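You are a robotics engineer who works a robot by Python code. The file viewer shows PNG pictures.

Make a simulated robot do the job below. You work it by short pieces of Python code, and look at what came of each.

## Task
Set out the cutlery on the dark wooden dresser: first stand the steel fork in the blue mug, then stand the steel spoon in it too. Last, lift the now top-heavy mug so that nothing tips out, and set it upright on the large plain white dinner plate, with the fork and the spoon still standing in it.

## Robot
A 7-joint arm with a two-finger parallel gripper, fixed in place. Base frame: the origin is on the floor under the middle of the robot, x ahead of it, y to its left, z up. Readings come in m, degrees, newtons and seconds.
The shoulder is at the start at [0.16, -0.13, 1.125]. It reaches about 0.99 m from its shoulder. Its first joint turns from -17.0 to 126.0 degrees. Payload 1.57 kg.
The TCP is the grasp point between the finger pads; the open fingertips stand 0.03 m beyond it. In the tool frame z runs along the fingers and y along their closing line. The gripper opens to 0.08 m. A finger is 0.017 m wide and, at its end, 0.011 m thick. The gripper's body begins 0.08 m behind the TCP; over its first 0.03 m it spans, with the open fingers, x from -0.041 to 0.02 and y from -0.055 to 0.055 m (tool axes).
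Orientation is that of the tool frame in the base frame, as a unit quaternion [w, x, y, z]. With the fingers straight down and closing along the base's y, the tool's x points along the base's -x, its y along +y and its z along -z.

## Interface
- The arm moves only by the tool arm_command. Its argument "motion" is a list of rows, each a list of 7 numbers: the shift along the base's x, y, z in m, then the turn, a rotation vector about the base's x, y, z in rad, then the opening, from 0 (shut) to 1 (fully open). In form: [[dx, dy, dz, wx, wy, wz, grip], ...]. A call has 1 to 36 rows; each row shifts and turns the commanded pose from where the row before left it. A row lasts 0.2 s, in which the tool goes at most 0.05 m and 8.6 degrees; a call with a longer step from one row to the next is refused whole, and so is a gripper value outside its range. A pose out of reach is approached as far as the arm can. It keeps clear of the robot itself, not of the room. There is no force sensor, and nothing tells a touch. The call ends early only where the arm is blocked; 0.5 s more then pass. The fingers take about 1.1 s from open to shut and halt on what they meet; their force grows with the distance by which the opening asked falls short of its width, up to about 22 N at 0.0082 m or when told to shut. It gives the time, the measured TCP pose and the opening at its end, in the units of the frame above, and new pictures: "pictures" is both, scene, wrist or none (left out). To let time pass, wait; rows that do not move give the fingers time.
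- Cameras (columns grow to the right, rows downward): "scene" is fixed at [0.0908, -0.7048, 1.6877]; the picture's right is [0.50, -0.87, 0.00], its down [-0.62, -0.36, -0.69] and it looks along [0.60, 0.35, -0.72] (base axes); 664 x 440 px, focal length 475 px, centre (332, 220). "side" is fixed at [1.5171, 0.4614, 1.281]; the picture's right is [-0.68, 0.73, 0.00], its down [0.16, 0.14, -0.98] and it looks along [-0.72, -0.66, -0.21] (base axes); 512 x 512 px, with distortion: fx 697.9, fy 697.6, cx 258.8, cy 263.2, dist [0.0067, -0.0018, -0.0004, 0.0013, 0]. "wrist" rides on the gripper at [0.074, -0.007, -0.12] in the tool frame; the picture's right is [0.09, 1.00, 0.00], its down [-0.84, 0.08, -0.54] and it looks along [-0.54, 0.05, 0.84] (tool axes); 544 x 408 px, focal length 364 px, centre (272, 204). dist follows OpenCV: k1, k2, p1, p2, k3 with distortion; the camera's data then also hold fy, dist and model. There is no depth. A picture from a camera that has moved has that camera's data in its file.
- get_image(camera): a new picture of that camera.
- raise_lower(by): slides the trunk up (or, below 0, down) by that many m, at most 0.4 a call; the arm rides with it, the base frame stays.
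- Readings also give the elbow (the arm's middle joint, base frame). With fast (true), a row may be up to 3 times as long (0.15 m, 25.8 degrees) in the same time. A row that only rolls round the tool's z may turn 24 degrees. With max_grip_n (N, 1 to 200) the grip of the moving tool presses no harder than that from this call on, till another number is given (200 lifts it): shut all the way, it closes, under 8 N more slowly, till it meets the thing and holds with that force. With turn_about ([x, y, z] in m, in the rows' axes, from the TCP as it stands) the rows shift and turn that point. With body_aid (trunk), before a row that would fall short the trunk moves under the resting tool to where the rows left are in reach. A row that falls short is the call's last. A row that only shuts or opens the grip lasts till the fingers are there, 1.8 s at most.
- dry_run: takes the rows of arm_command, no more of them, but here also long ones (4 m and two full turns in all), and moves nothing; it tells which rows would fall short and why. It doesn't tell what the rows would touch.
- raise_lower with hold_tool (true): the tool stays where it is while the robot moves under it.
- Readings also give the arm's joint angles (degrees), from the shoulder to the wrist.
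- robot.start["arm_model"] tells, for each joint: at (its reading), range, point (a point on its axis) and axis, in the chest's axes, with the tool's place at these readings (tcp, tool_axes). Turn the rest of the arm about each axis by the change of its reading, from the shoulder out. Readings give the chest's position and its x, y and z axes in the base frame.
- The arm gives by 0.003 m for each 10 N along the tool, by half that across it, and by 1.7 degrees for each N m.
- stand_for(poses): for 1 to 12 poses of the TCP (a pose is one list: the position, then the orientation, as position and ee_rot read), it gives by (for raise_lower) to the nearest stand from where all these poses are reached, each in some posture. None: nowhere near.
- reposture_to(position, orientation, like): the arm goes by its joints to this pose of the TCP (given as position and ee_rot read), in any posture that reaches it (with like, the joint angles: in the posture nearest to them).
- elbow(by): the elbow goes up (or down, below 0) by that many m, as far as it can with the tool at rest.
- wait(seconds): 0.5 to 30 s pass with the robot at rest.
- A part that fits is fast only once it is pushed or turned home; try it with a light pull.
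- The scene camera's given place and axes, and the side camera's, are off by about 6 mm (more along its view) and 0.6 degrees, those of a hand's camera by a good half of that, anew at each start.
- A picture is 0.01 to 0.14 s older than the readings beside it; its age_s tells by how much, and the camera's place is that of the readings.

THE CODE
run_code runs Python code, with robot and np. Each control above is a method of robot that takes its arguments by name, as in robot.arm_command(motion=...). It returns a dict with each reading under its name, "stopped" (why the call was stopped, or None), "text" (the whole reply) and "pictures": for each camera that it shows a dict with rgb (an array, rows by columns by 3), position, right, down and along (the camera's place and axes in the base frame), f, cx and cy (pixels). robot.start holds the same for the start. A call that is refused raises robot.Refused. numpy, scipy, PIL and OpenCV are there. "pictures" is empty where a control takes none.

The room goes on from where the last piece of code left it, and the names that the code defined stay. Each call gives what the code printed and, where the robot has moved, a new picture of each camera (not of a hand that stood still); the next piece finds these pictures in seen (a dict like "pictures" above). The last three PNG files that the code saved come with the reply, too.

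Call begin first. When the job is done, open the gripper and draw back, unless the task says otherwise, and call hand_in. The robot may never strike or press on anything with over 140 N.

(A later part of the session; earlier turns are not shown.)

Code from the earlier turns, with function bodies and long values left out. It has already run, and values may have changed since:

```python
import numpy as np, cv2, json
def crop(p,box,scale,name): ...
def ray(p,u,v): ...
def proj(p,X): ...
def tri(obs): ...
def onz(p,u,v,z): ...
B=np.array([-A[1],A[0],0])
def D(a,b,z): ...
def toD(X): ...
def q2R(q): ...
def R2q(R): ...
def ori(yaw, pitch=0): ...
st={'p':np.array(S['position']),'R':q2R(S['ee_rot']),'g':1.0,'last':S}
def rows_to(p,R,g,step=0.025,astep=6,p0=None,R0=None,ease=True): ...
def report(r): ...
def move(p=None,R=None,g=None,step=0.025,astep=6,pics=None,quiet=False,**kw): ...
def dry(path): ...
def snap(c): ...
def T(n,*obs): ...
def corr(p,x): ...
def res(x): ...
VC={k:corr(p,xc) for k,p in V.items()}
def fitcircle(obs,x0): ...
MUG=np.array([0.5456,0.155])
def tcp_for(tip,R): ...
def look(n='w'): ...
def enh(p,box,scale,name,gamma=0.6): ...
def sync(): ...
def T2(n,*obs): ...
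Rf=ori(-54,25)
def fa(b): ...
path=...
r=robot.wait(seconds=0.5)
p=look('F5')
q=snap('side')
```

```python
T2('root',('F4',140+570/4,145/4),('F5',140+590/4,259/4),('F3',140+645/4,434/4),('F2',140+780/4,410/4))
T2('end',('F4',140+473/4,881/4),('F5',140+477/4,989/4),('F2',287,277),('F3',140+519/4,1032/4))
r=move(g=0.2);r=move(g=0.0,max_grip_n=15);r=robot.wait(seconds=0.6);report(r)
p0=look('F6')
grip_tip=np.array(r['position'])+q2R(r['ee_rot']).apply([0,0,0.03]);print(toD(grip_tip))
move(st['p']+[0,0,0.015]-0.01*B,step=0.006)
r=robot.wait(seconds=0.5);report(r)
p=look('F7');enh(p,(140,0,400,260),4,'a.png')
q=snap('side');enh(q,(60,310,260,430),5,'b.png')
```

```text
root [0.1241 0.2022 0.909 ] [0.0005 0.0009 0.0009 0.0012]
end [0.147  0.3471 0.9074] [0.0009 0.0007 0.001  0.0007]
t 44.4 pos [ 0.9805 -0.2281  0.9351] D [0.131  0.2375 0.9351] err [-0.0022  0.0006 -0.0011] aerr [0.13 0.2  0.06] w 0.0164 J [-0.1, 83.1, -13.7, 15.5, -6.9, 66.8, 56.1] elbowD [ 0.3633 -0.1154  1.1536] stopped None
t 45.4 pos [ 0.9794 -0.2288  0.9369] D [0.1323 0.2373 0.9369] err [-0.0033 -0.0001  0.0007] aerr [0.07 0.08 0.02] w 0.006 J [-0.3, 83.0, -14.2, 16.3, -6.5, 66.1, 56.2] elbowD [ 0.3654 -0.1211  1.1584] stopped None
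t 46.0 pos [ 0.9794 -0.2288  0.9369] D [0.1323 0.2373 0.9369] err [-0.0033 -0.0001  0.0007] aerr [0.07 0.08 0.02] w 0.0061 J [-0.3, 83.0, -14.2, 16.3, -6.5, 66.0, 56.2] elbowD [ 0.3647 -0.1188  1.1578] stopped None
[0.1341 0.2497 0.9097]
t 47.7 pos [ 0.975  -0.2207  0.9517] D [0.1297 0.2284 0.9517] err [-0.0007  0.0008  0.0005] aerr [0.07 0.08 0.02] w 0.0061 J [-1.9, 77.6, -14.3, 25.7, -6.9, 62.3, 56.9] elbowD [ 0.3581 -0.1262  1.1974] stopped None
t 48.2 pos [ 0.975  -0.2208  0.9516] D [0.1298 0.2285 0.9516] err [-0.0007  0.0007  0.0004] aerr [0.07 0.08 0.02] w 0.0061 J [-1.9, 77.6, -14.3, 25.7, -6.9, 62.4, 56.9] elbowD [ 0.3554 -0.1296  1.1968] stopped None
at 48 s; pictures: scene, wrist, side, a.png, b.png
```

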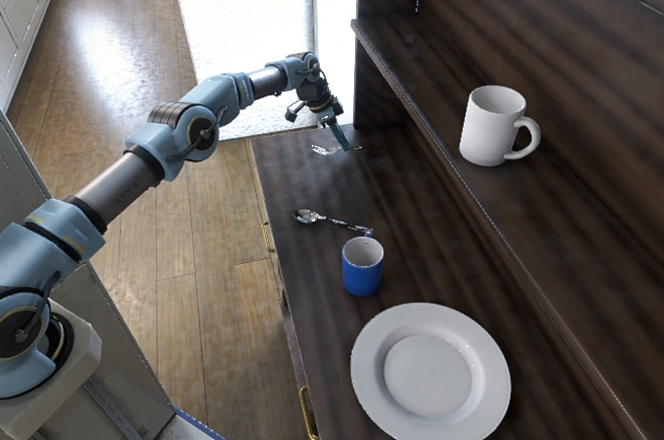

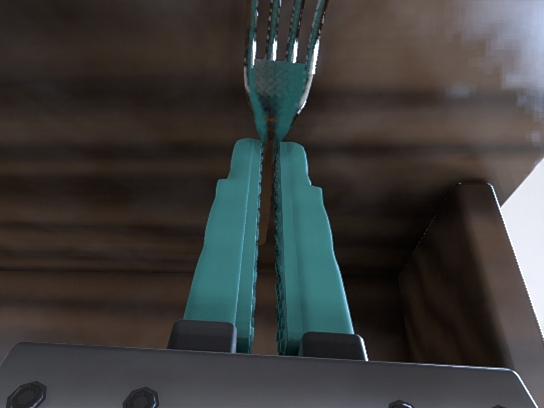

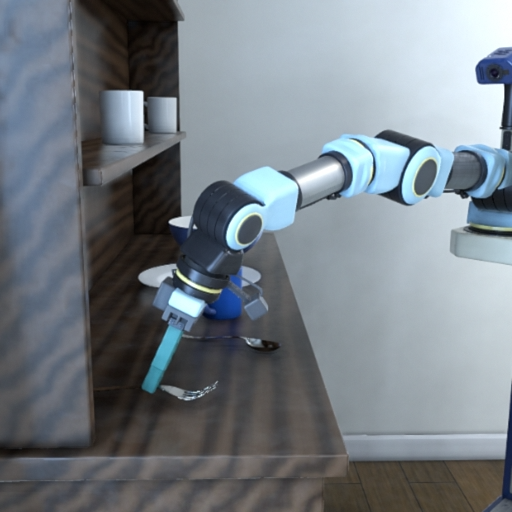

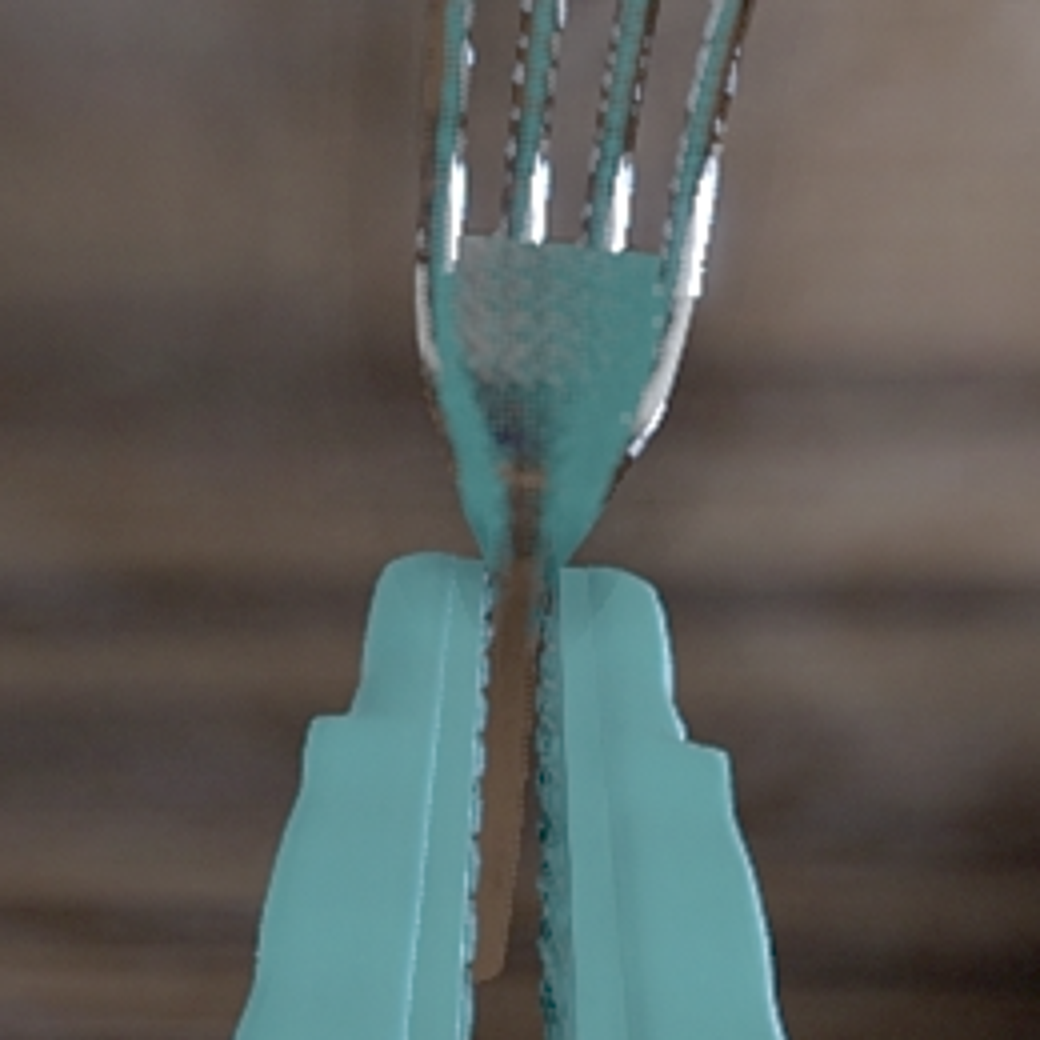

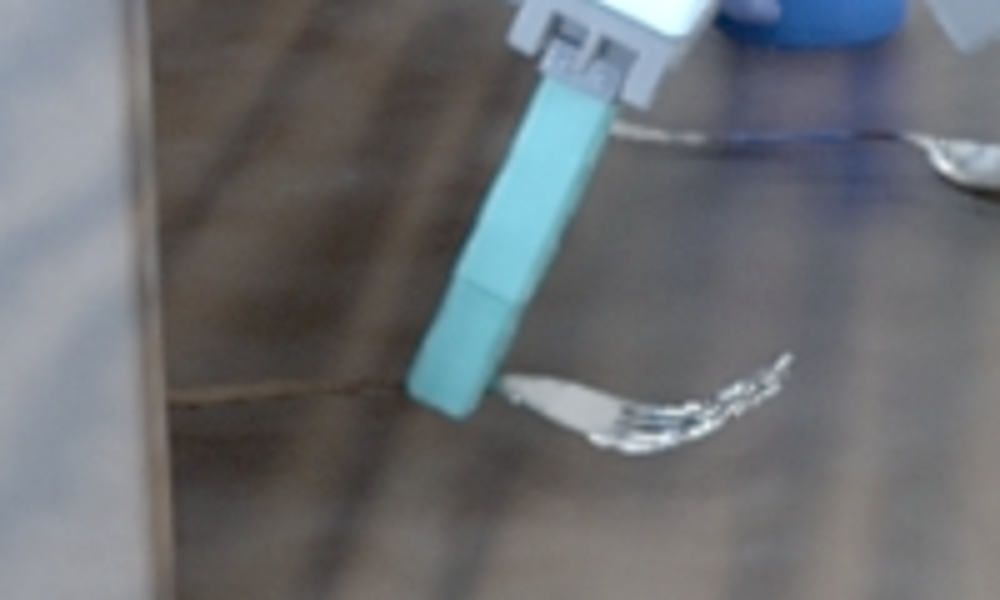

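```python
move(tcp_for(D(0.21,0.15,0.925),Rf),step=0.015)
move(tcp_for(D(0.21,0.15,0.913),Rf),step=0.005)
r=robot.wait(seconds=0.5);report(r)
def tipof(r): return toD(np.array(r['position'])+q2R(r['ee_rot']).apply([0,0,0.03]))
print(tipof(r))
dz=0.9092-tipof(r)[2]
r=move(st['p']+[0,0,dz],step=0.002);r=robot.wait(seconds=0.5);report(r);print(tipof(r))
move(g=0.2);move(g=0.4)
Rg=ori(-54,4)
move(tcp_for(D(0.21,0.15,0.945),Rf),step=0.01)
move(tcp_for(D(0.215,0.18,0.955),Rg),Rg,step=0.012,astep=4)
r=robot.wait(seconds=0.5);report(r)
p=look('F8');enh(p,(140,0,400,260),4,'a.png')
q=snap('side');enh(q,(110,310,310,430),5,'b.png')
```

```text
t 51.1 pos [ 0.8537 -0.2104  0.9516] D [0.2088 0.1359 0.9516] err [-0.0016  0.0006 -0.0006] aerr [0.05 0.11 0.18] w 0.0061 J [-6.1, 52.6, -10.7, 78.6, -19.9, 36.1, 69.3] elbowD [ 0.3837 -0.1875  1.3568] stopped None
t 52.6 pos [ 0.854  -0.2098  0.9411] D [0.2082 0.1357 0.9411] err [-0.0013  0.0012  0.0009] aerr [-0.03  0.13  0.  ] w 0.0061 J [-6.2, 53.7, -11.0, 78.5, -19.9, 35.1, 69.7] elbowD [ 0.3797 -0.1866  1.3525] stopped None
t 53.1 pos [ 0.854  -0.2098  0.9413] D [0.2082 0.1357 0.9413] err [-0.0013  0.0012  0.0011] aerr [0.07 0.08 0.02] w 0.0061 J [-6.2, 53.7, -11.0, 78.6, -19.9, 35.1, 69.7] elbowD [ 0.3797 -0.1866  1.3525] stopped None
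[0.2101 0.1482 0.9141]
t 54.5 pos [ 0.8551 -0.2106  0.9372] D [0.208  0.137  0.9372] err [-0.0002  0.0004  0.0019] aerr [0.07 0.08 0.02] w 0.0061 J [-6.3, 54.0, -11.1, 78.7, -19.9, 34.7, 69.9] elbowD [ 0.3762 -0.1836  1.3477] stopped None
t 55.0 pos [ 0.8551 -0.2106  0.9372] D [0.208  0.137  0.9372] err [-0.0002  0.0004  0.0019] aerr [ 0.11 -0.07  0.06] w 0.0061 J [-6.3, 53.9, -11.1, 78.7, -19.9, 34.6, 69.9] elbowD [ 0.3762 -0.1836  1.3477] stopped None
[0.2098 0.1496 0.91  ]
t 55.6 pos [ 0.8549 -0.21    0.9343] D [0.2077 0.1365 0.9343] err [-0.0004  0.001  -0.001 ] aerr [0.07 0.08 0.02] w 0.016 J [-6.3, 54.2, -11.1, 78.7, -19.9, 34.6, 70.0] elbowD [ 0.3756 -0.1892  1.3446] stopped None
t 56.2 pos [ 0.8547 -0.2103  0.9343] D [0.2081 0.1365 0.9343] err [-0.0006  0.0007 -0.001 ] aerr [0.07 0.08 0.02] w 0.032 J [-6.3, 54.1, -11.1, 78.7, -19.9, 34.6, 69.9] elbowD [ 0.3769 -0.1866  1.3523] stopped None
t 58.0 pos [ 0.8543 -0.2099  0.9736] D [0.2081 0.136  0.9736] err [-0.001   0.0011  0.0014] aerr [0.07 0.08 0.02] w 0.032 J [-6.0, 50.8, -10.7, 78.5, -19.4, 37.8, 68.2] elbowD [ 0.3857 -0.1907  1.3678] stopped None
t 60.2 pos [ 0.8778 -0.2422  0.9843] D [0.214  0.1755 0.9843] err [-0.0012  0.0022 -0.0006] aerr [ 0.15  0.06 -0.15] w 0.032 J [9.8, 60.5, 3.9, 51.7, -6.6, 65.2, 48.8] elbowD [ 0.429  -0.1122  1.308 ] stopped None
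t 60.7 pos [ 0.8777 -0.2424  0.9846] D [0.2142 0.1755 0.9846] err [-0.0013  0.002  -0.0003] aerr [ 0.25  0.01 -0.05] w 0.032 J [9.8, 60.4, 3.9, 51.8, -6.6, 65.1, 48.8] elbowD [ 0.4301 -0.1116  1.3096] stopped None
at 61 s; pictures: scene, wrist, side, a.png, b.png
```

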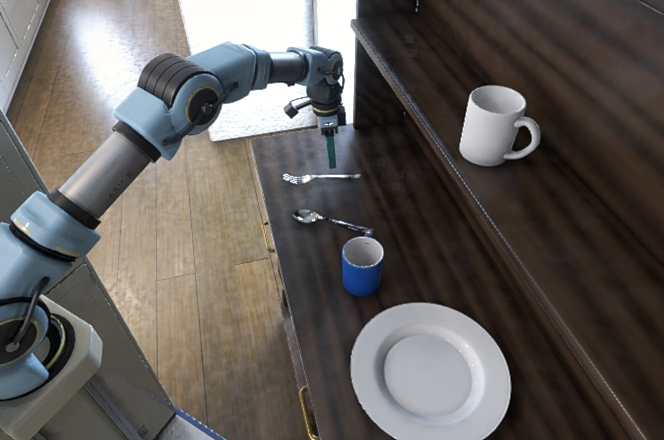

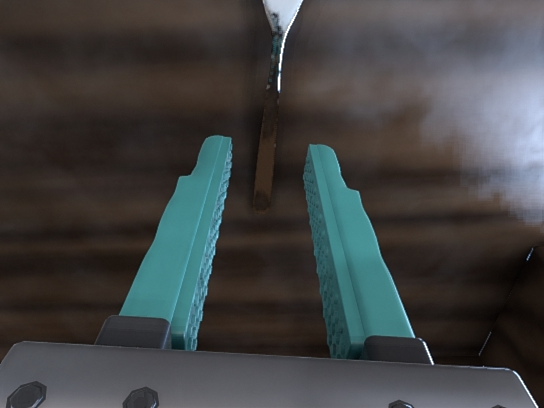

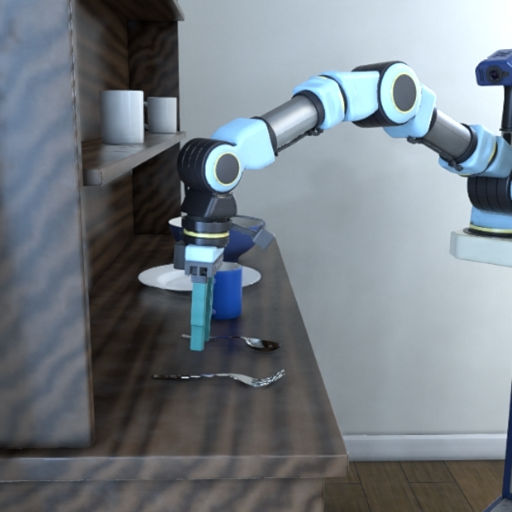

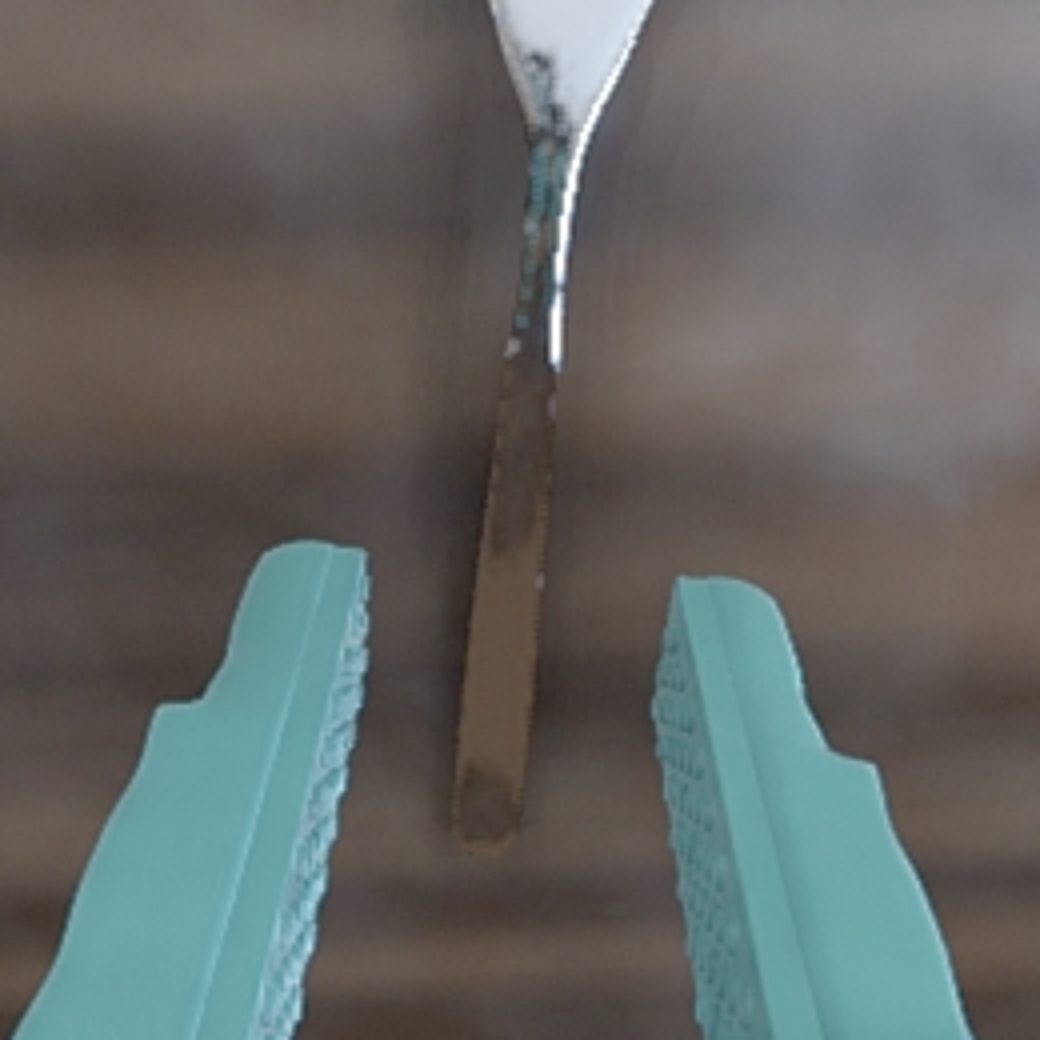

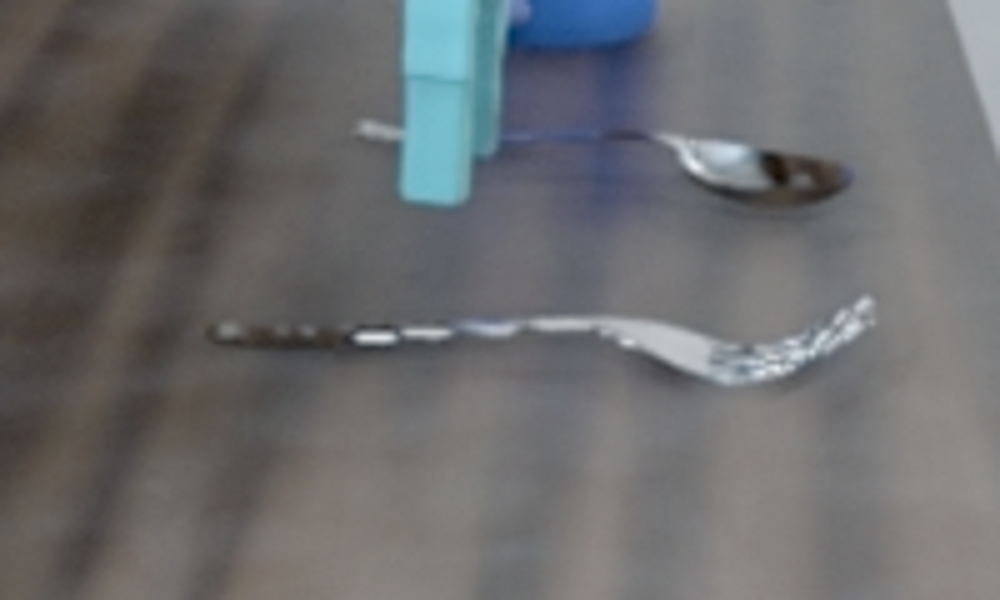

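```python
p=VC['F8']
P=[toD(onz(p,140+u/4,v/4,z)) for (u,v),z in [((551,170),0.916),((520,470),0.9105),((487,855),0.905)]];print(P)
sl=(P[2][0]-P[0][0])/(P[2][1]-P[0][1]);yaw=np.degrees(np.arctan2(B[1],B[0]))-np.degrees(np.arctan(sl));print(yaw)
Rg=ori(yaw,4)
bg=P[2][1]-0.050;ag=P[2][0]-0.050*sl
fend=D(*P[2]);fax=(D(*P[2])-D(*P[0]))*[1,1,0];fax/=np.linalg.norm(fax)
r=move(tcp_for(D(ag,bg,0.918),Rg),Rg,step=0.01);r=robot.wait(seconds=0.5);print(tipof(r),ag,bg)
for z in (0.910,0.906,0.9045):
    move(tcp_for(D(ag,bg,z),Rg),step=0.003,quiet=True);r=robot.wait(seconds=0.5);print(z,tipof(r))
p=look('F9');enh(p,(140,0,400,260),4,'a.png')
q=snap('side');enh(q,(110,310,310,430),5,'b.png')
```

```text
[array([0.2086, 0.1398, 0.916 ]), array([0.2146, 0.1791, 0.9105]), array([0.2243, 0.2499, 0.905 ])]
-53.49464796224732
t 62.5 pos [ 0.8912 -0.2601  0.9472] D [0.217  0.1976 0.9472] err [-0.0002  0.     -0.0007] aerr [ 0.39  0.08 -0.04] w 0.032 J [10.7, 66.4, 3.9, 45.5, -6.7, 65.5, 47.0] elbowD [ 0.4263 -0.0921  1.2699] stopped None
[0.2173 0.1995 0.9176] 0.21717944827420657 0.19988956213995346
0.91 [0.2183 0.199  0.9106]
0.906 [0.2158 0.1992 0.9065]
0.9045 [0.2161 0.1994 0.9055]
at 68 s; pictures: scene, wrist, side, a.png, b.png
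```

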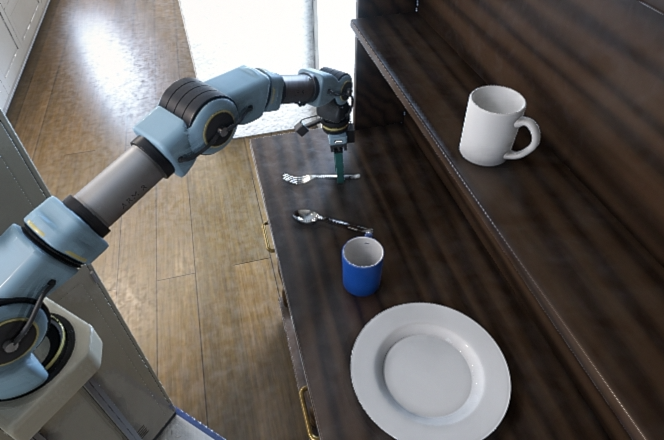

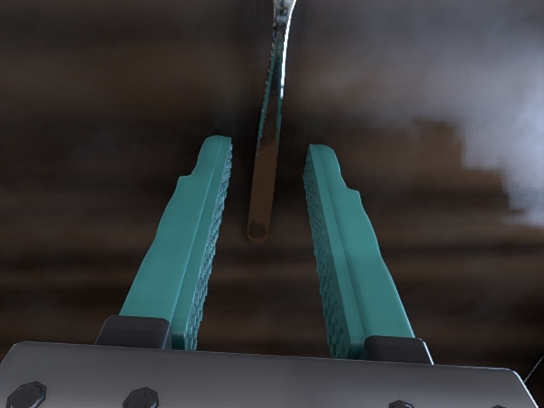

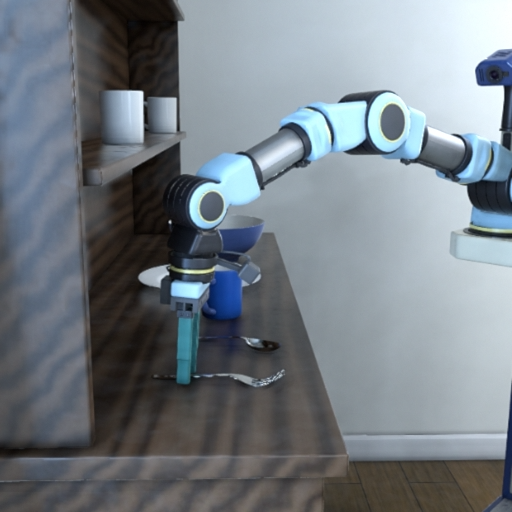

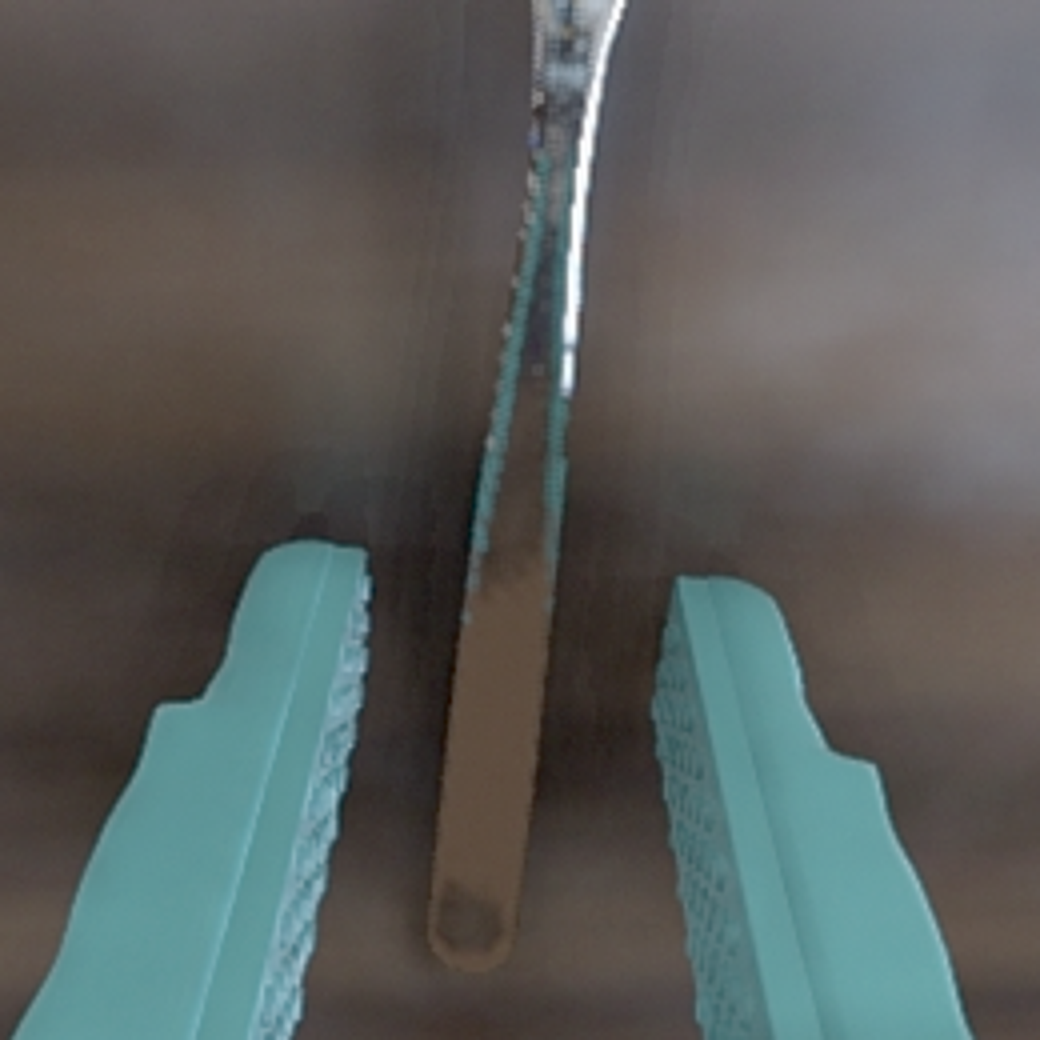

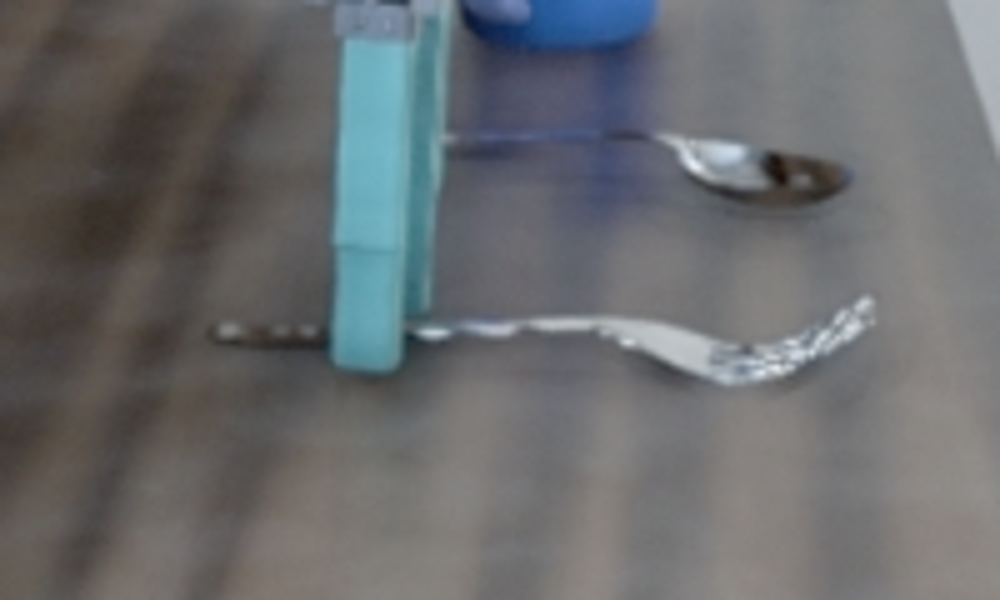

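```python
for z in (0.9035,0.9025):
    move(tcp_for(D(ag,bg,z),Rg),step=0.003,quiet=True);r=robot.wait(seconds=0.5);print(z,tipof(r))
r=move(g=0.22);r=move(g=0.0,max_grip_n=20);r=robot.wait(seconds=0.6);report(r);print(tipof(r))
rg=r;p0=look('F10')
move(st['p']+[0,0,0.025]-0.015*B,step=0.006)
r=robot.wait(seconds=0.5);report(r)
p=look('F11');enh(p,(140,0,400,260),4,'a.png')
q=snap('side');enh(q,(110,310,310,430),5,'b.png')
```

```text
0.9035 [0.2185 0.199  0.9028]
0.9025 [0.2162 0.199  0.9035]
t 70.7 pos [ 0.8918 -0.2585  0.9334] D [0.2155 0.1969 0.9334] err [0.0004 0.0016 0.001 ] aerr [ 0.23  0.03 -0.04] w 0.0201 J [10.7, 67.4, 3.7, 45.7, -6.7, 64.2, 47.0] elbowD [ 0.4213 -0.0886  1.2607] stopped None
t 71.5 pos [ 0.8916 -0.259   0.9334] D [0.216  0.1971 0.9334] err [0.0002 0.0011 0.001 ] aerr [ 0.39  0.08 -0.04] w 0.0092 J [10.7, 67.5, 3.7, 45.7, -6.7, 64.3, 47.0] elbowD [ 0.4213 -0.0886  1.2607] stopped None
t 72.1 pos [ 0.8916 -0.259   0.9334] D [0.216  0.1971 0.9334] err [0.0002 0.0011 0.001 ] aerr [ 0.29  0.13 -0.04] w 0.0092 J [10.7, 67.5, 3.7, 45.7, -6.7, 64.3, 47.0] elbowD [ 0.4213 -0.0886  1.2607] stopped None
[0.2162 0.199  0.9035]
t 74.0 pos [ 0.8798 -0.2487  0.9572] D [0.2171 0.1815 0.9572] err [-0.0011  0.0008 -0.0002] aerr [ 0.29  0.13 -0.04] w 0.0092 J [10.0, 62.9, 3.6, 51.2, -6.6, 63.3, 47.9] elbowD [ 0.4277 -0.1047  1.2926] stopped None
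t 74.5 pos [ 0.8799 -0.2488  0.9572] D [0.2171 0.1816 0.9572] err [-0.001   0.0007 -0.0002] aerr [ 0.29  0.13 -0.04] w 0.0092 J [10.0, 63.0, 3.6, 51.1, -6.6, 63.4, 47.9] elbowD [ 0.4277 -0.1047  1.2926] stopped None
at 75 s; pictures: scene, wrist, side, a.png, b.png
```

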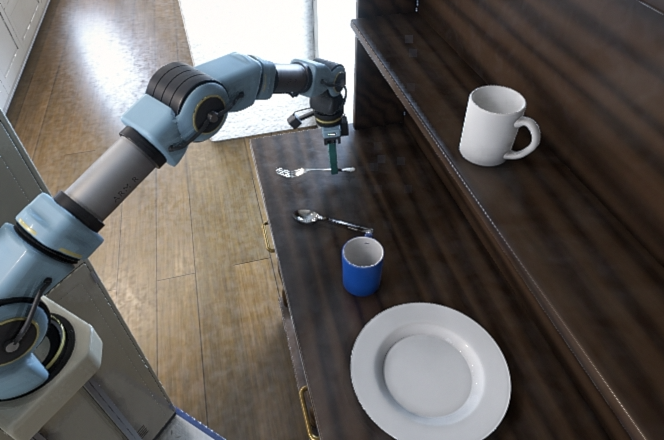

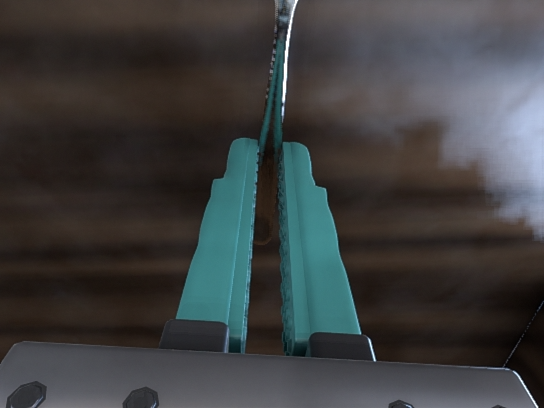

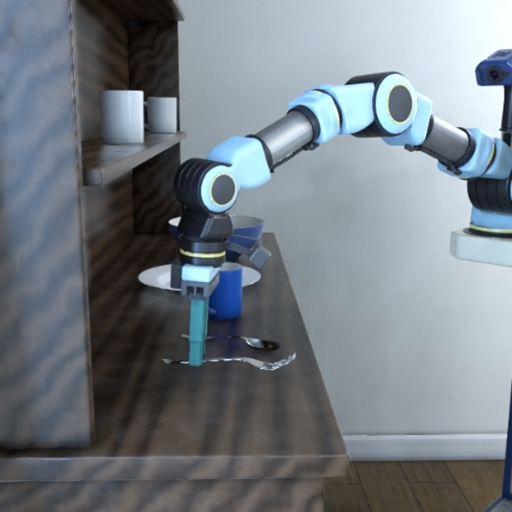

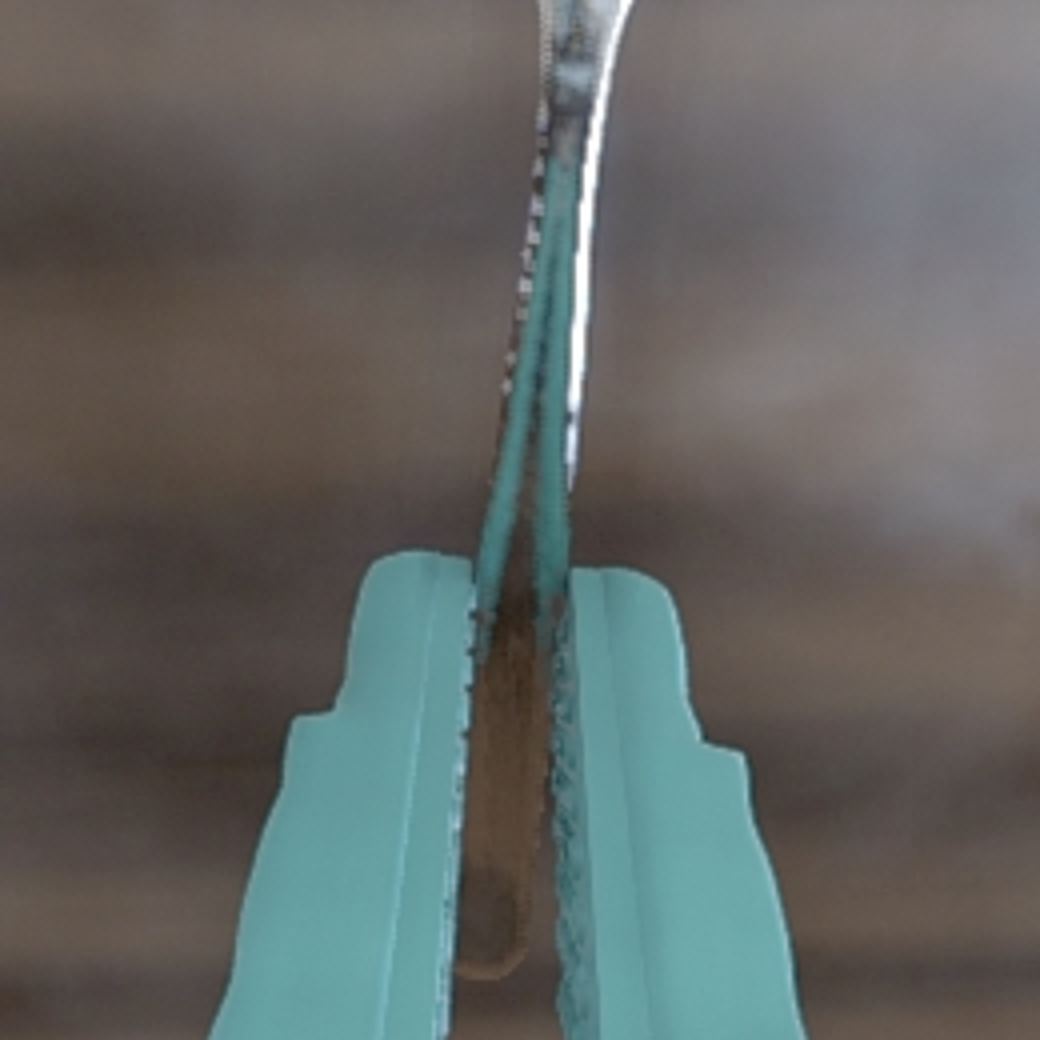

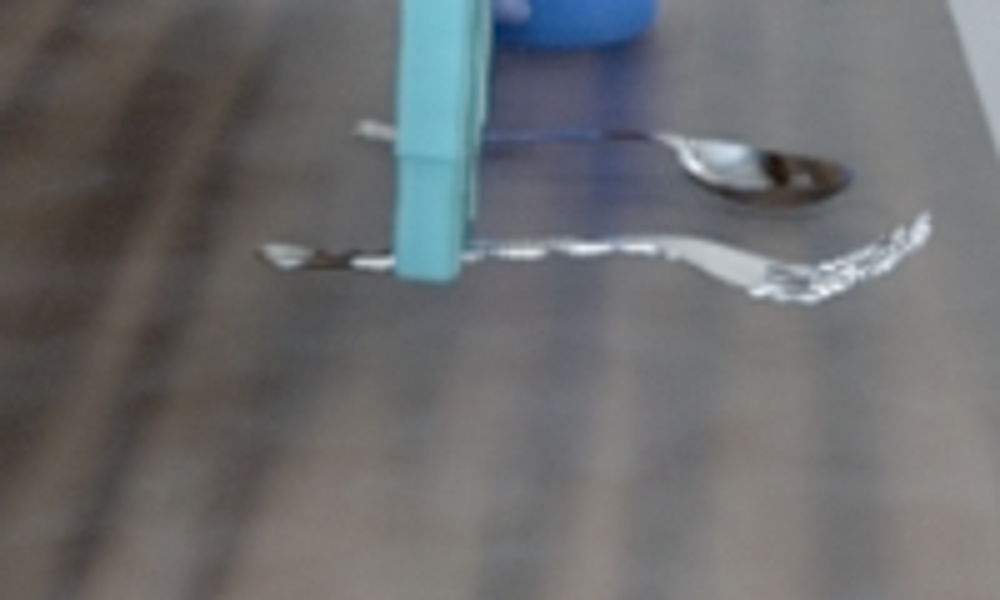

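```python
def intool(r,X): return q2R(r['ee_rot']).inv().apply(np.array(X)-r['position'])
ft=fend-0.1935*fax;ft[2]=0.926
ftip=intool(rg,ft);ftip[1]=0;print(ftip,intool(rg,fend))
def pose_tip(tipD,R,tip): return (D(*tipD)-R.apply(tip),R)
YB=np.degrees(np.arctan2(B[1],B[0]))
Ri=ori(YB,84)
path=[(D(0.24,0.13,1.06),ori(-52,15)),(D(0.32,0.12,1.16),ori(-48,55)),pose_tip((0.45,MUG[1]-0.014,1.04),Ri,ftip),pose_tip((MUG[0]-0.012,MUG[1]-0.014,1.015),Ri,ftip),pose_tip((MUG[0]-0.012,MUG[1]-0.014,0.91),Ri,ftip),pose_tip((MUG[0]-0.012,MUG[1]-0.02,0.91),ori(YB,75),ftip)]
for p_,R_ in path: print(toD(p_),toD(p_+R_.apply(ftip)))
dry(path)
```

```text
[ 0.1403  0.     -0.0016] [-0.0515 -0.0008  0.0318]
[0.24 0.13 1.06] [ 0.2244 -0.005   1.0253]
[0.32 0.12 1.16] [0.3163 0.0383 1.046 ]
[0.45   0.1573 1.1793] [0.45  0.141 1.04 ]
[0.5336 0.1573 1.1543] [0.5336 0.141  1.015 ]
[0.5336 0.1573 1.0493] [0.5336 0.141  0.91  ]
[0.5336 0.1729 1.0451] [0.5336 0.135  0.91  ]
every row is in reach
at 75 s; pictures: scene, wrist, side
```

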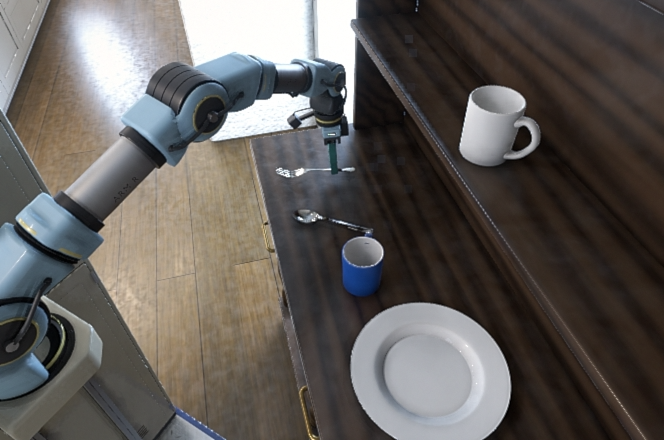

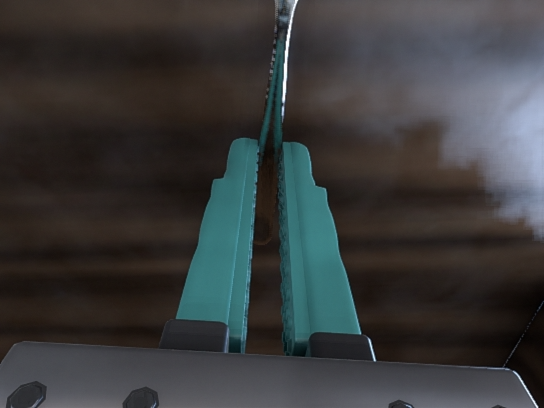

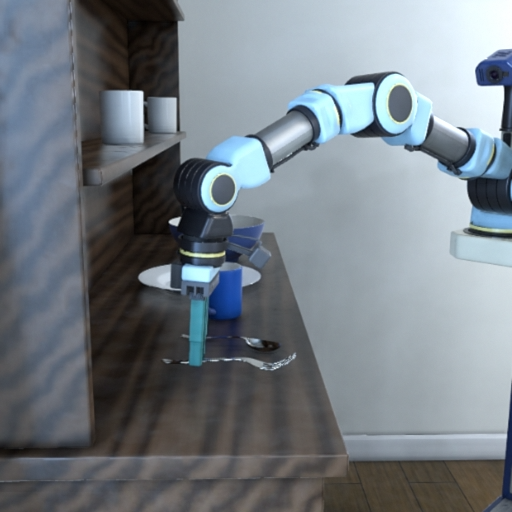

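```python
for p_,R_ in path[:3]: move(p_,R_,step=0.02,astep=5)
r=robot.wait(seconds=0.5);report(r)
def views(mark=None):
    q=snap('side');q2=snap('scene')
    enh(q,(150,130,330,330),5,'b.png',0.8);enh(q2,(270,110,450,310),5,'c.png',0.8)
    if mark is not None: print('side',(proj(q,mark)-[150,130])*5,'scene',(proj(q2,mark)-[270,110])*5)
    return q,q2
def pt(r,t): return np.array(r['position'])+q2R(r['ee_rot']).apply(t)
q,q2=views(pt(r,ftip))
```

```text
t 76.7 pos [ 0.8274 -0.2276  1.0598] D [0.2396 0.1297 1.0598] err [ 0.      0.0005 -0.0002] aerr [ 0.26  0.17 -0.14] w 0.0092 J [3.8, 42.2, -1.7, 75.6, -12.1, 52.7, 53.8] elbowD [ 0.4468 -0.1855  1.4101] stopped None
t 79.5 pos [ 0.7632 -0.2761  1.161 ] D [0.3194 0.1191 1.161 ] err [-0.0002  0.001   0.001 ] aerr [ 0.43 -0.    0.22] w 0.0092 J [-9.1, 21.9, -12.8, 109.5, -79.8, 32.2, 112.2] elbowD [ 0.5012 -0.2939  1.4968] stopped None
t 81.8 pos [ 0.6979 -0.3943  1.1794] D [0.4489 0.1575 1.1794] err [0.0009 0.0006 0.0001] aerr [ 0.28 -0.06  0.07] w 0.0092 J [5.0, 20.8, -12.1, 128.9, -145.0, 55.5, 166.8] elbowD [ 0.5392 -0.266   1.4903] stopped None
t 82.3 pos [ 0.6981 -0.3941  1.1795] D [0.4486 0.1575 1.1795] err [0.0011 0.0008 0.0002] aerr [ 0.27 -0.05 -0.08] w 0.0092 J [5.0, 20.8, -12.0, 128.8, -144.8, 55.4, 166.7] elbowD [ 0.5392 -0.266   1.4903] stopped None
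side [381.2969 617.685 ] scene [355.9138 447.1171]
at 82 s; pictures: scene, wrist, side, b.png, c.png
```

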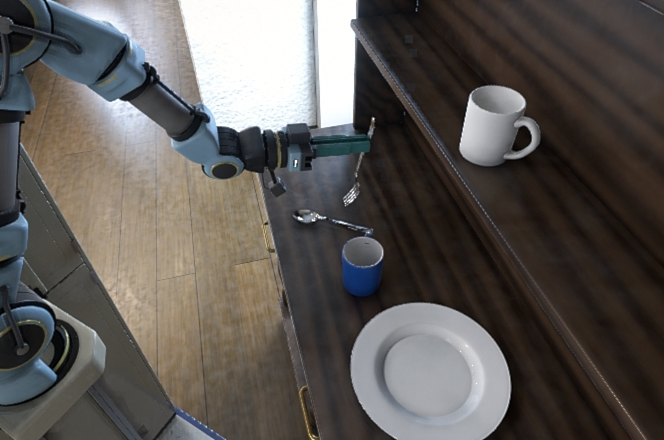

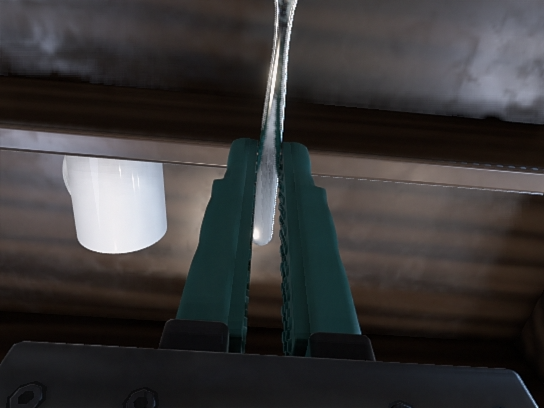

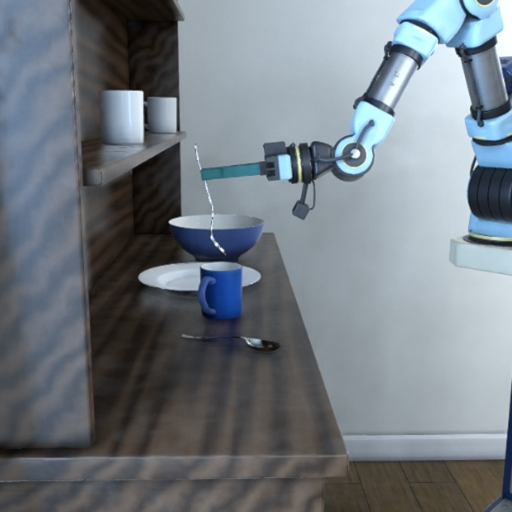

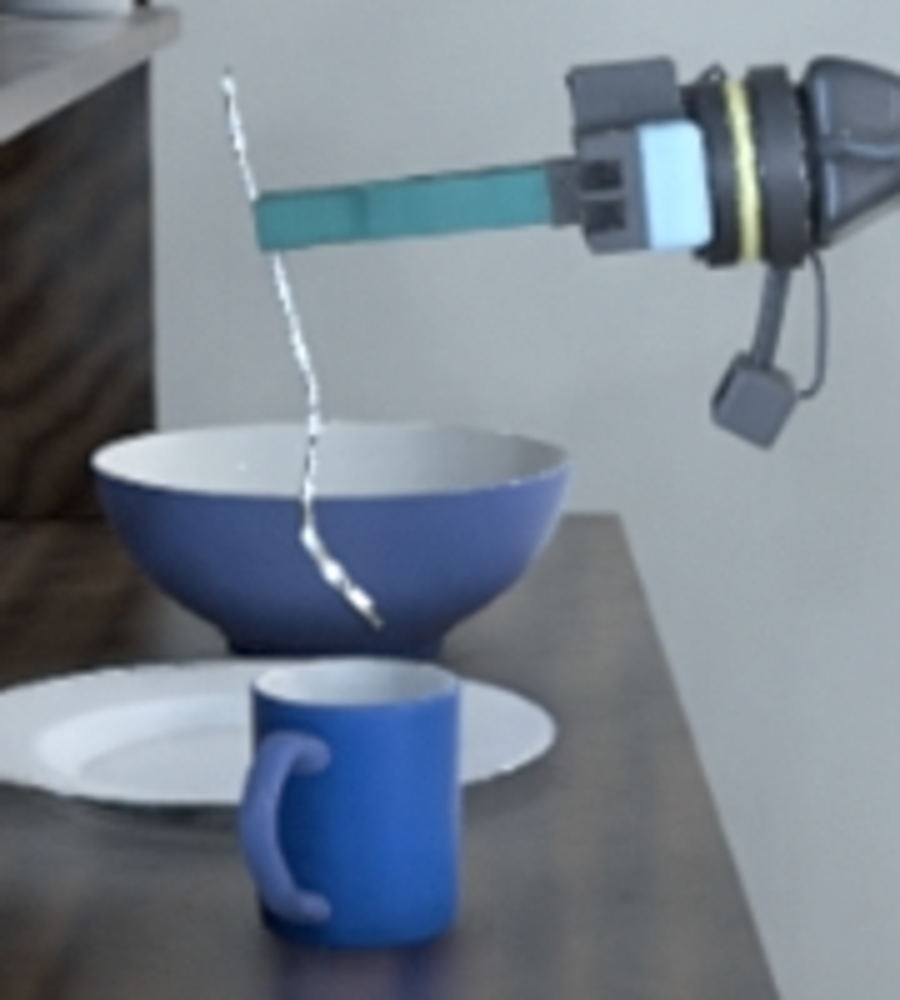

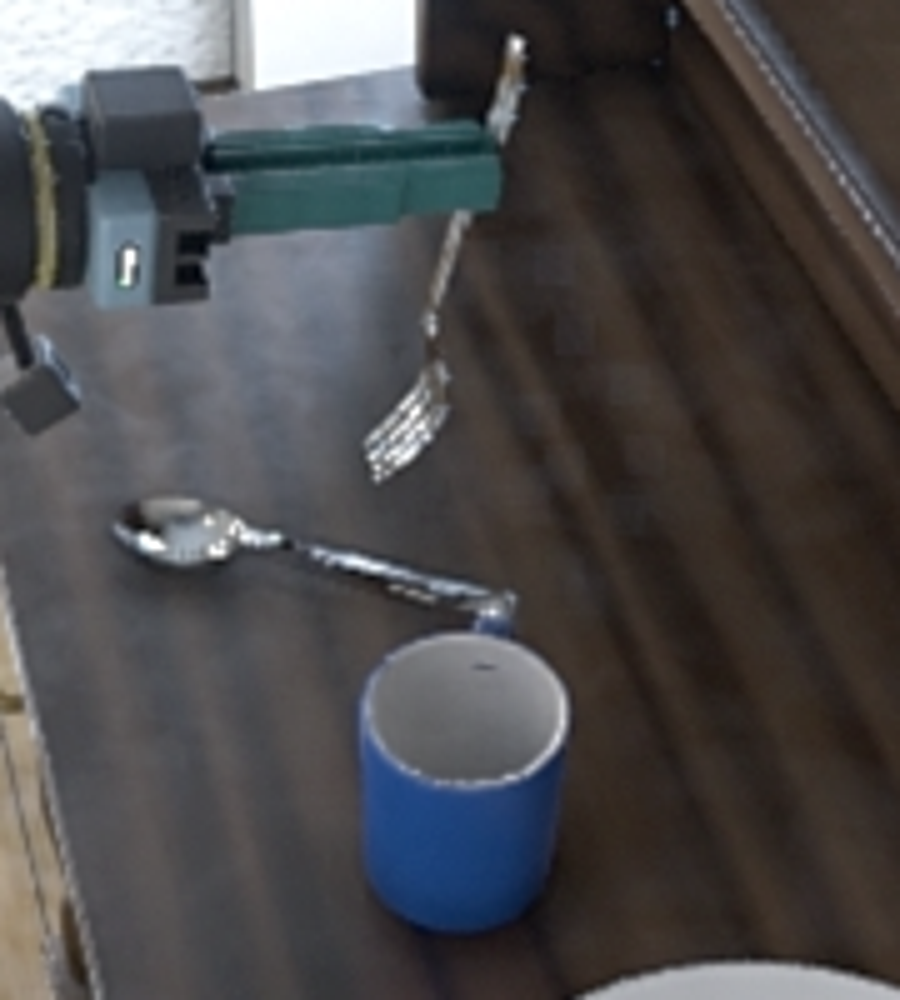

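```python
dry(path[3:])
move(*pose_tip((MUG[0]-0.012,MUG[1]-0.014,1.035),Ri,ftip),step=0.015)
move(*path[3],step=0.008)
r=robot.wait(seconds=0.5);report(r)
q,q2=views(pt(r,ftip));print(toD(pt(r,ftip)))
m=D(*MUG,0.999);print('mug pred side',(proj(q,m)-[150,130])*5,'scene',(proj(q2,m)-[270,110])*5)
```

```text
every row is in reach
t 84.6 pos [ 0.636  -0.453   1.1755] D [0.5342 0.1558 1.1755] err [-0.0015  0.0006  0.0012] aerr [ 0.27 -0.05 -0.08] w 0.0092 J [20.7, 17.8, -7.1, 134.9, -159.1, 57.2, 172.9] elbowD [ 0.582  -0.2594  1.5016] stopped None
t 86.3 pos [ 0.6376 -0.4534  1.1542] D [0.5333 0.1572 1.1542] err [ 0.0001  0.0002 -0.0001] aerr [ 0.35 -0.09 -0.01] w 0.0092 J [25.4, 20.7, -2.1, 135.6, -159.5, 61.1, 172.8] elbowD [ 0.5846 -0.2382  1.4899] stopped None
t 86.8 pos [ 0.6381 -0.4534  1.1543] D [0.533  0.1576 1.1543] err [ 0.0006  0.0002 -0.    ] aerr [ 0.36 -0.09  0.14] w 0.0092 J [25.3, 20.7, -2.1, 135.5, -159.4, 61.1, 172.8] elbowD [ 0.5846 -0.2382  1.4899] stopped None
side [384.8438 638.9359] scene [414.0274 644.1604]
[0.5322 0.1408 1.015 ]
mug pred side [347.8244 673.6571] scene [458.3825 690.4941]
at 87 s; pictures: scene, wrist, side, b.png, c.png
```

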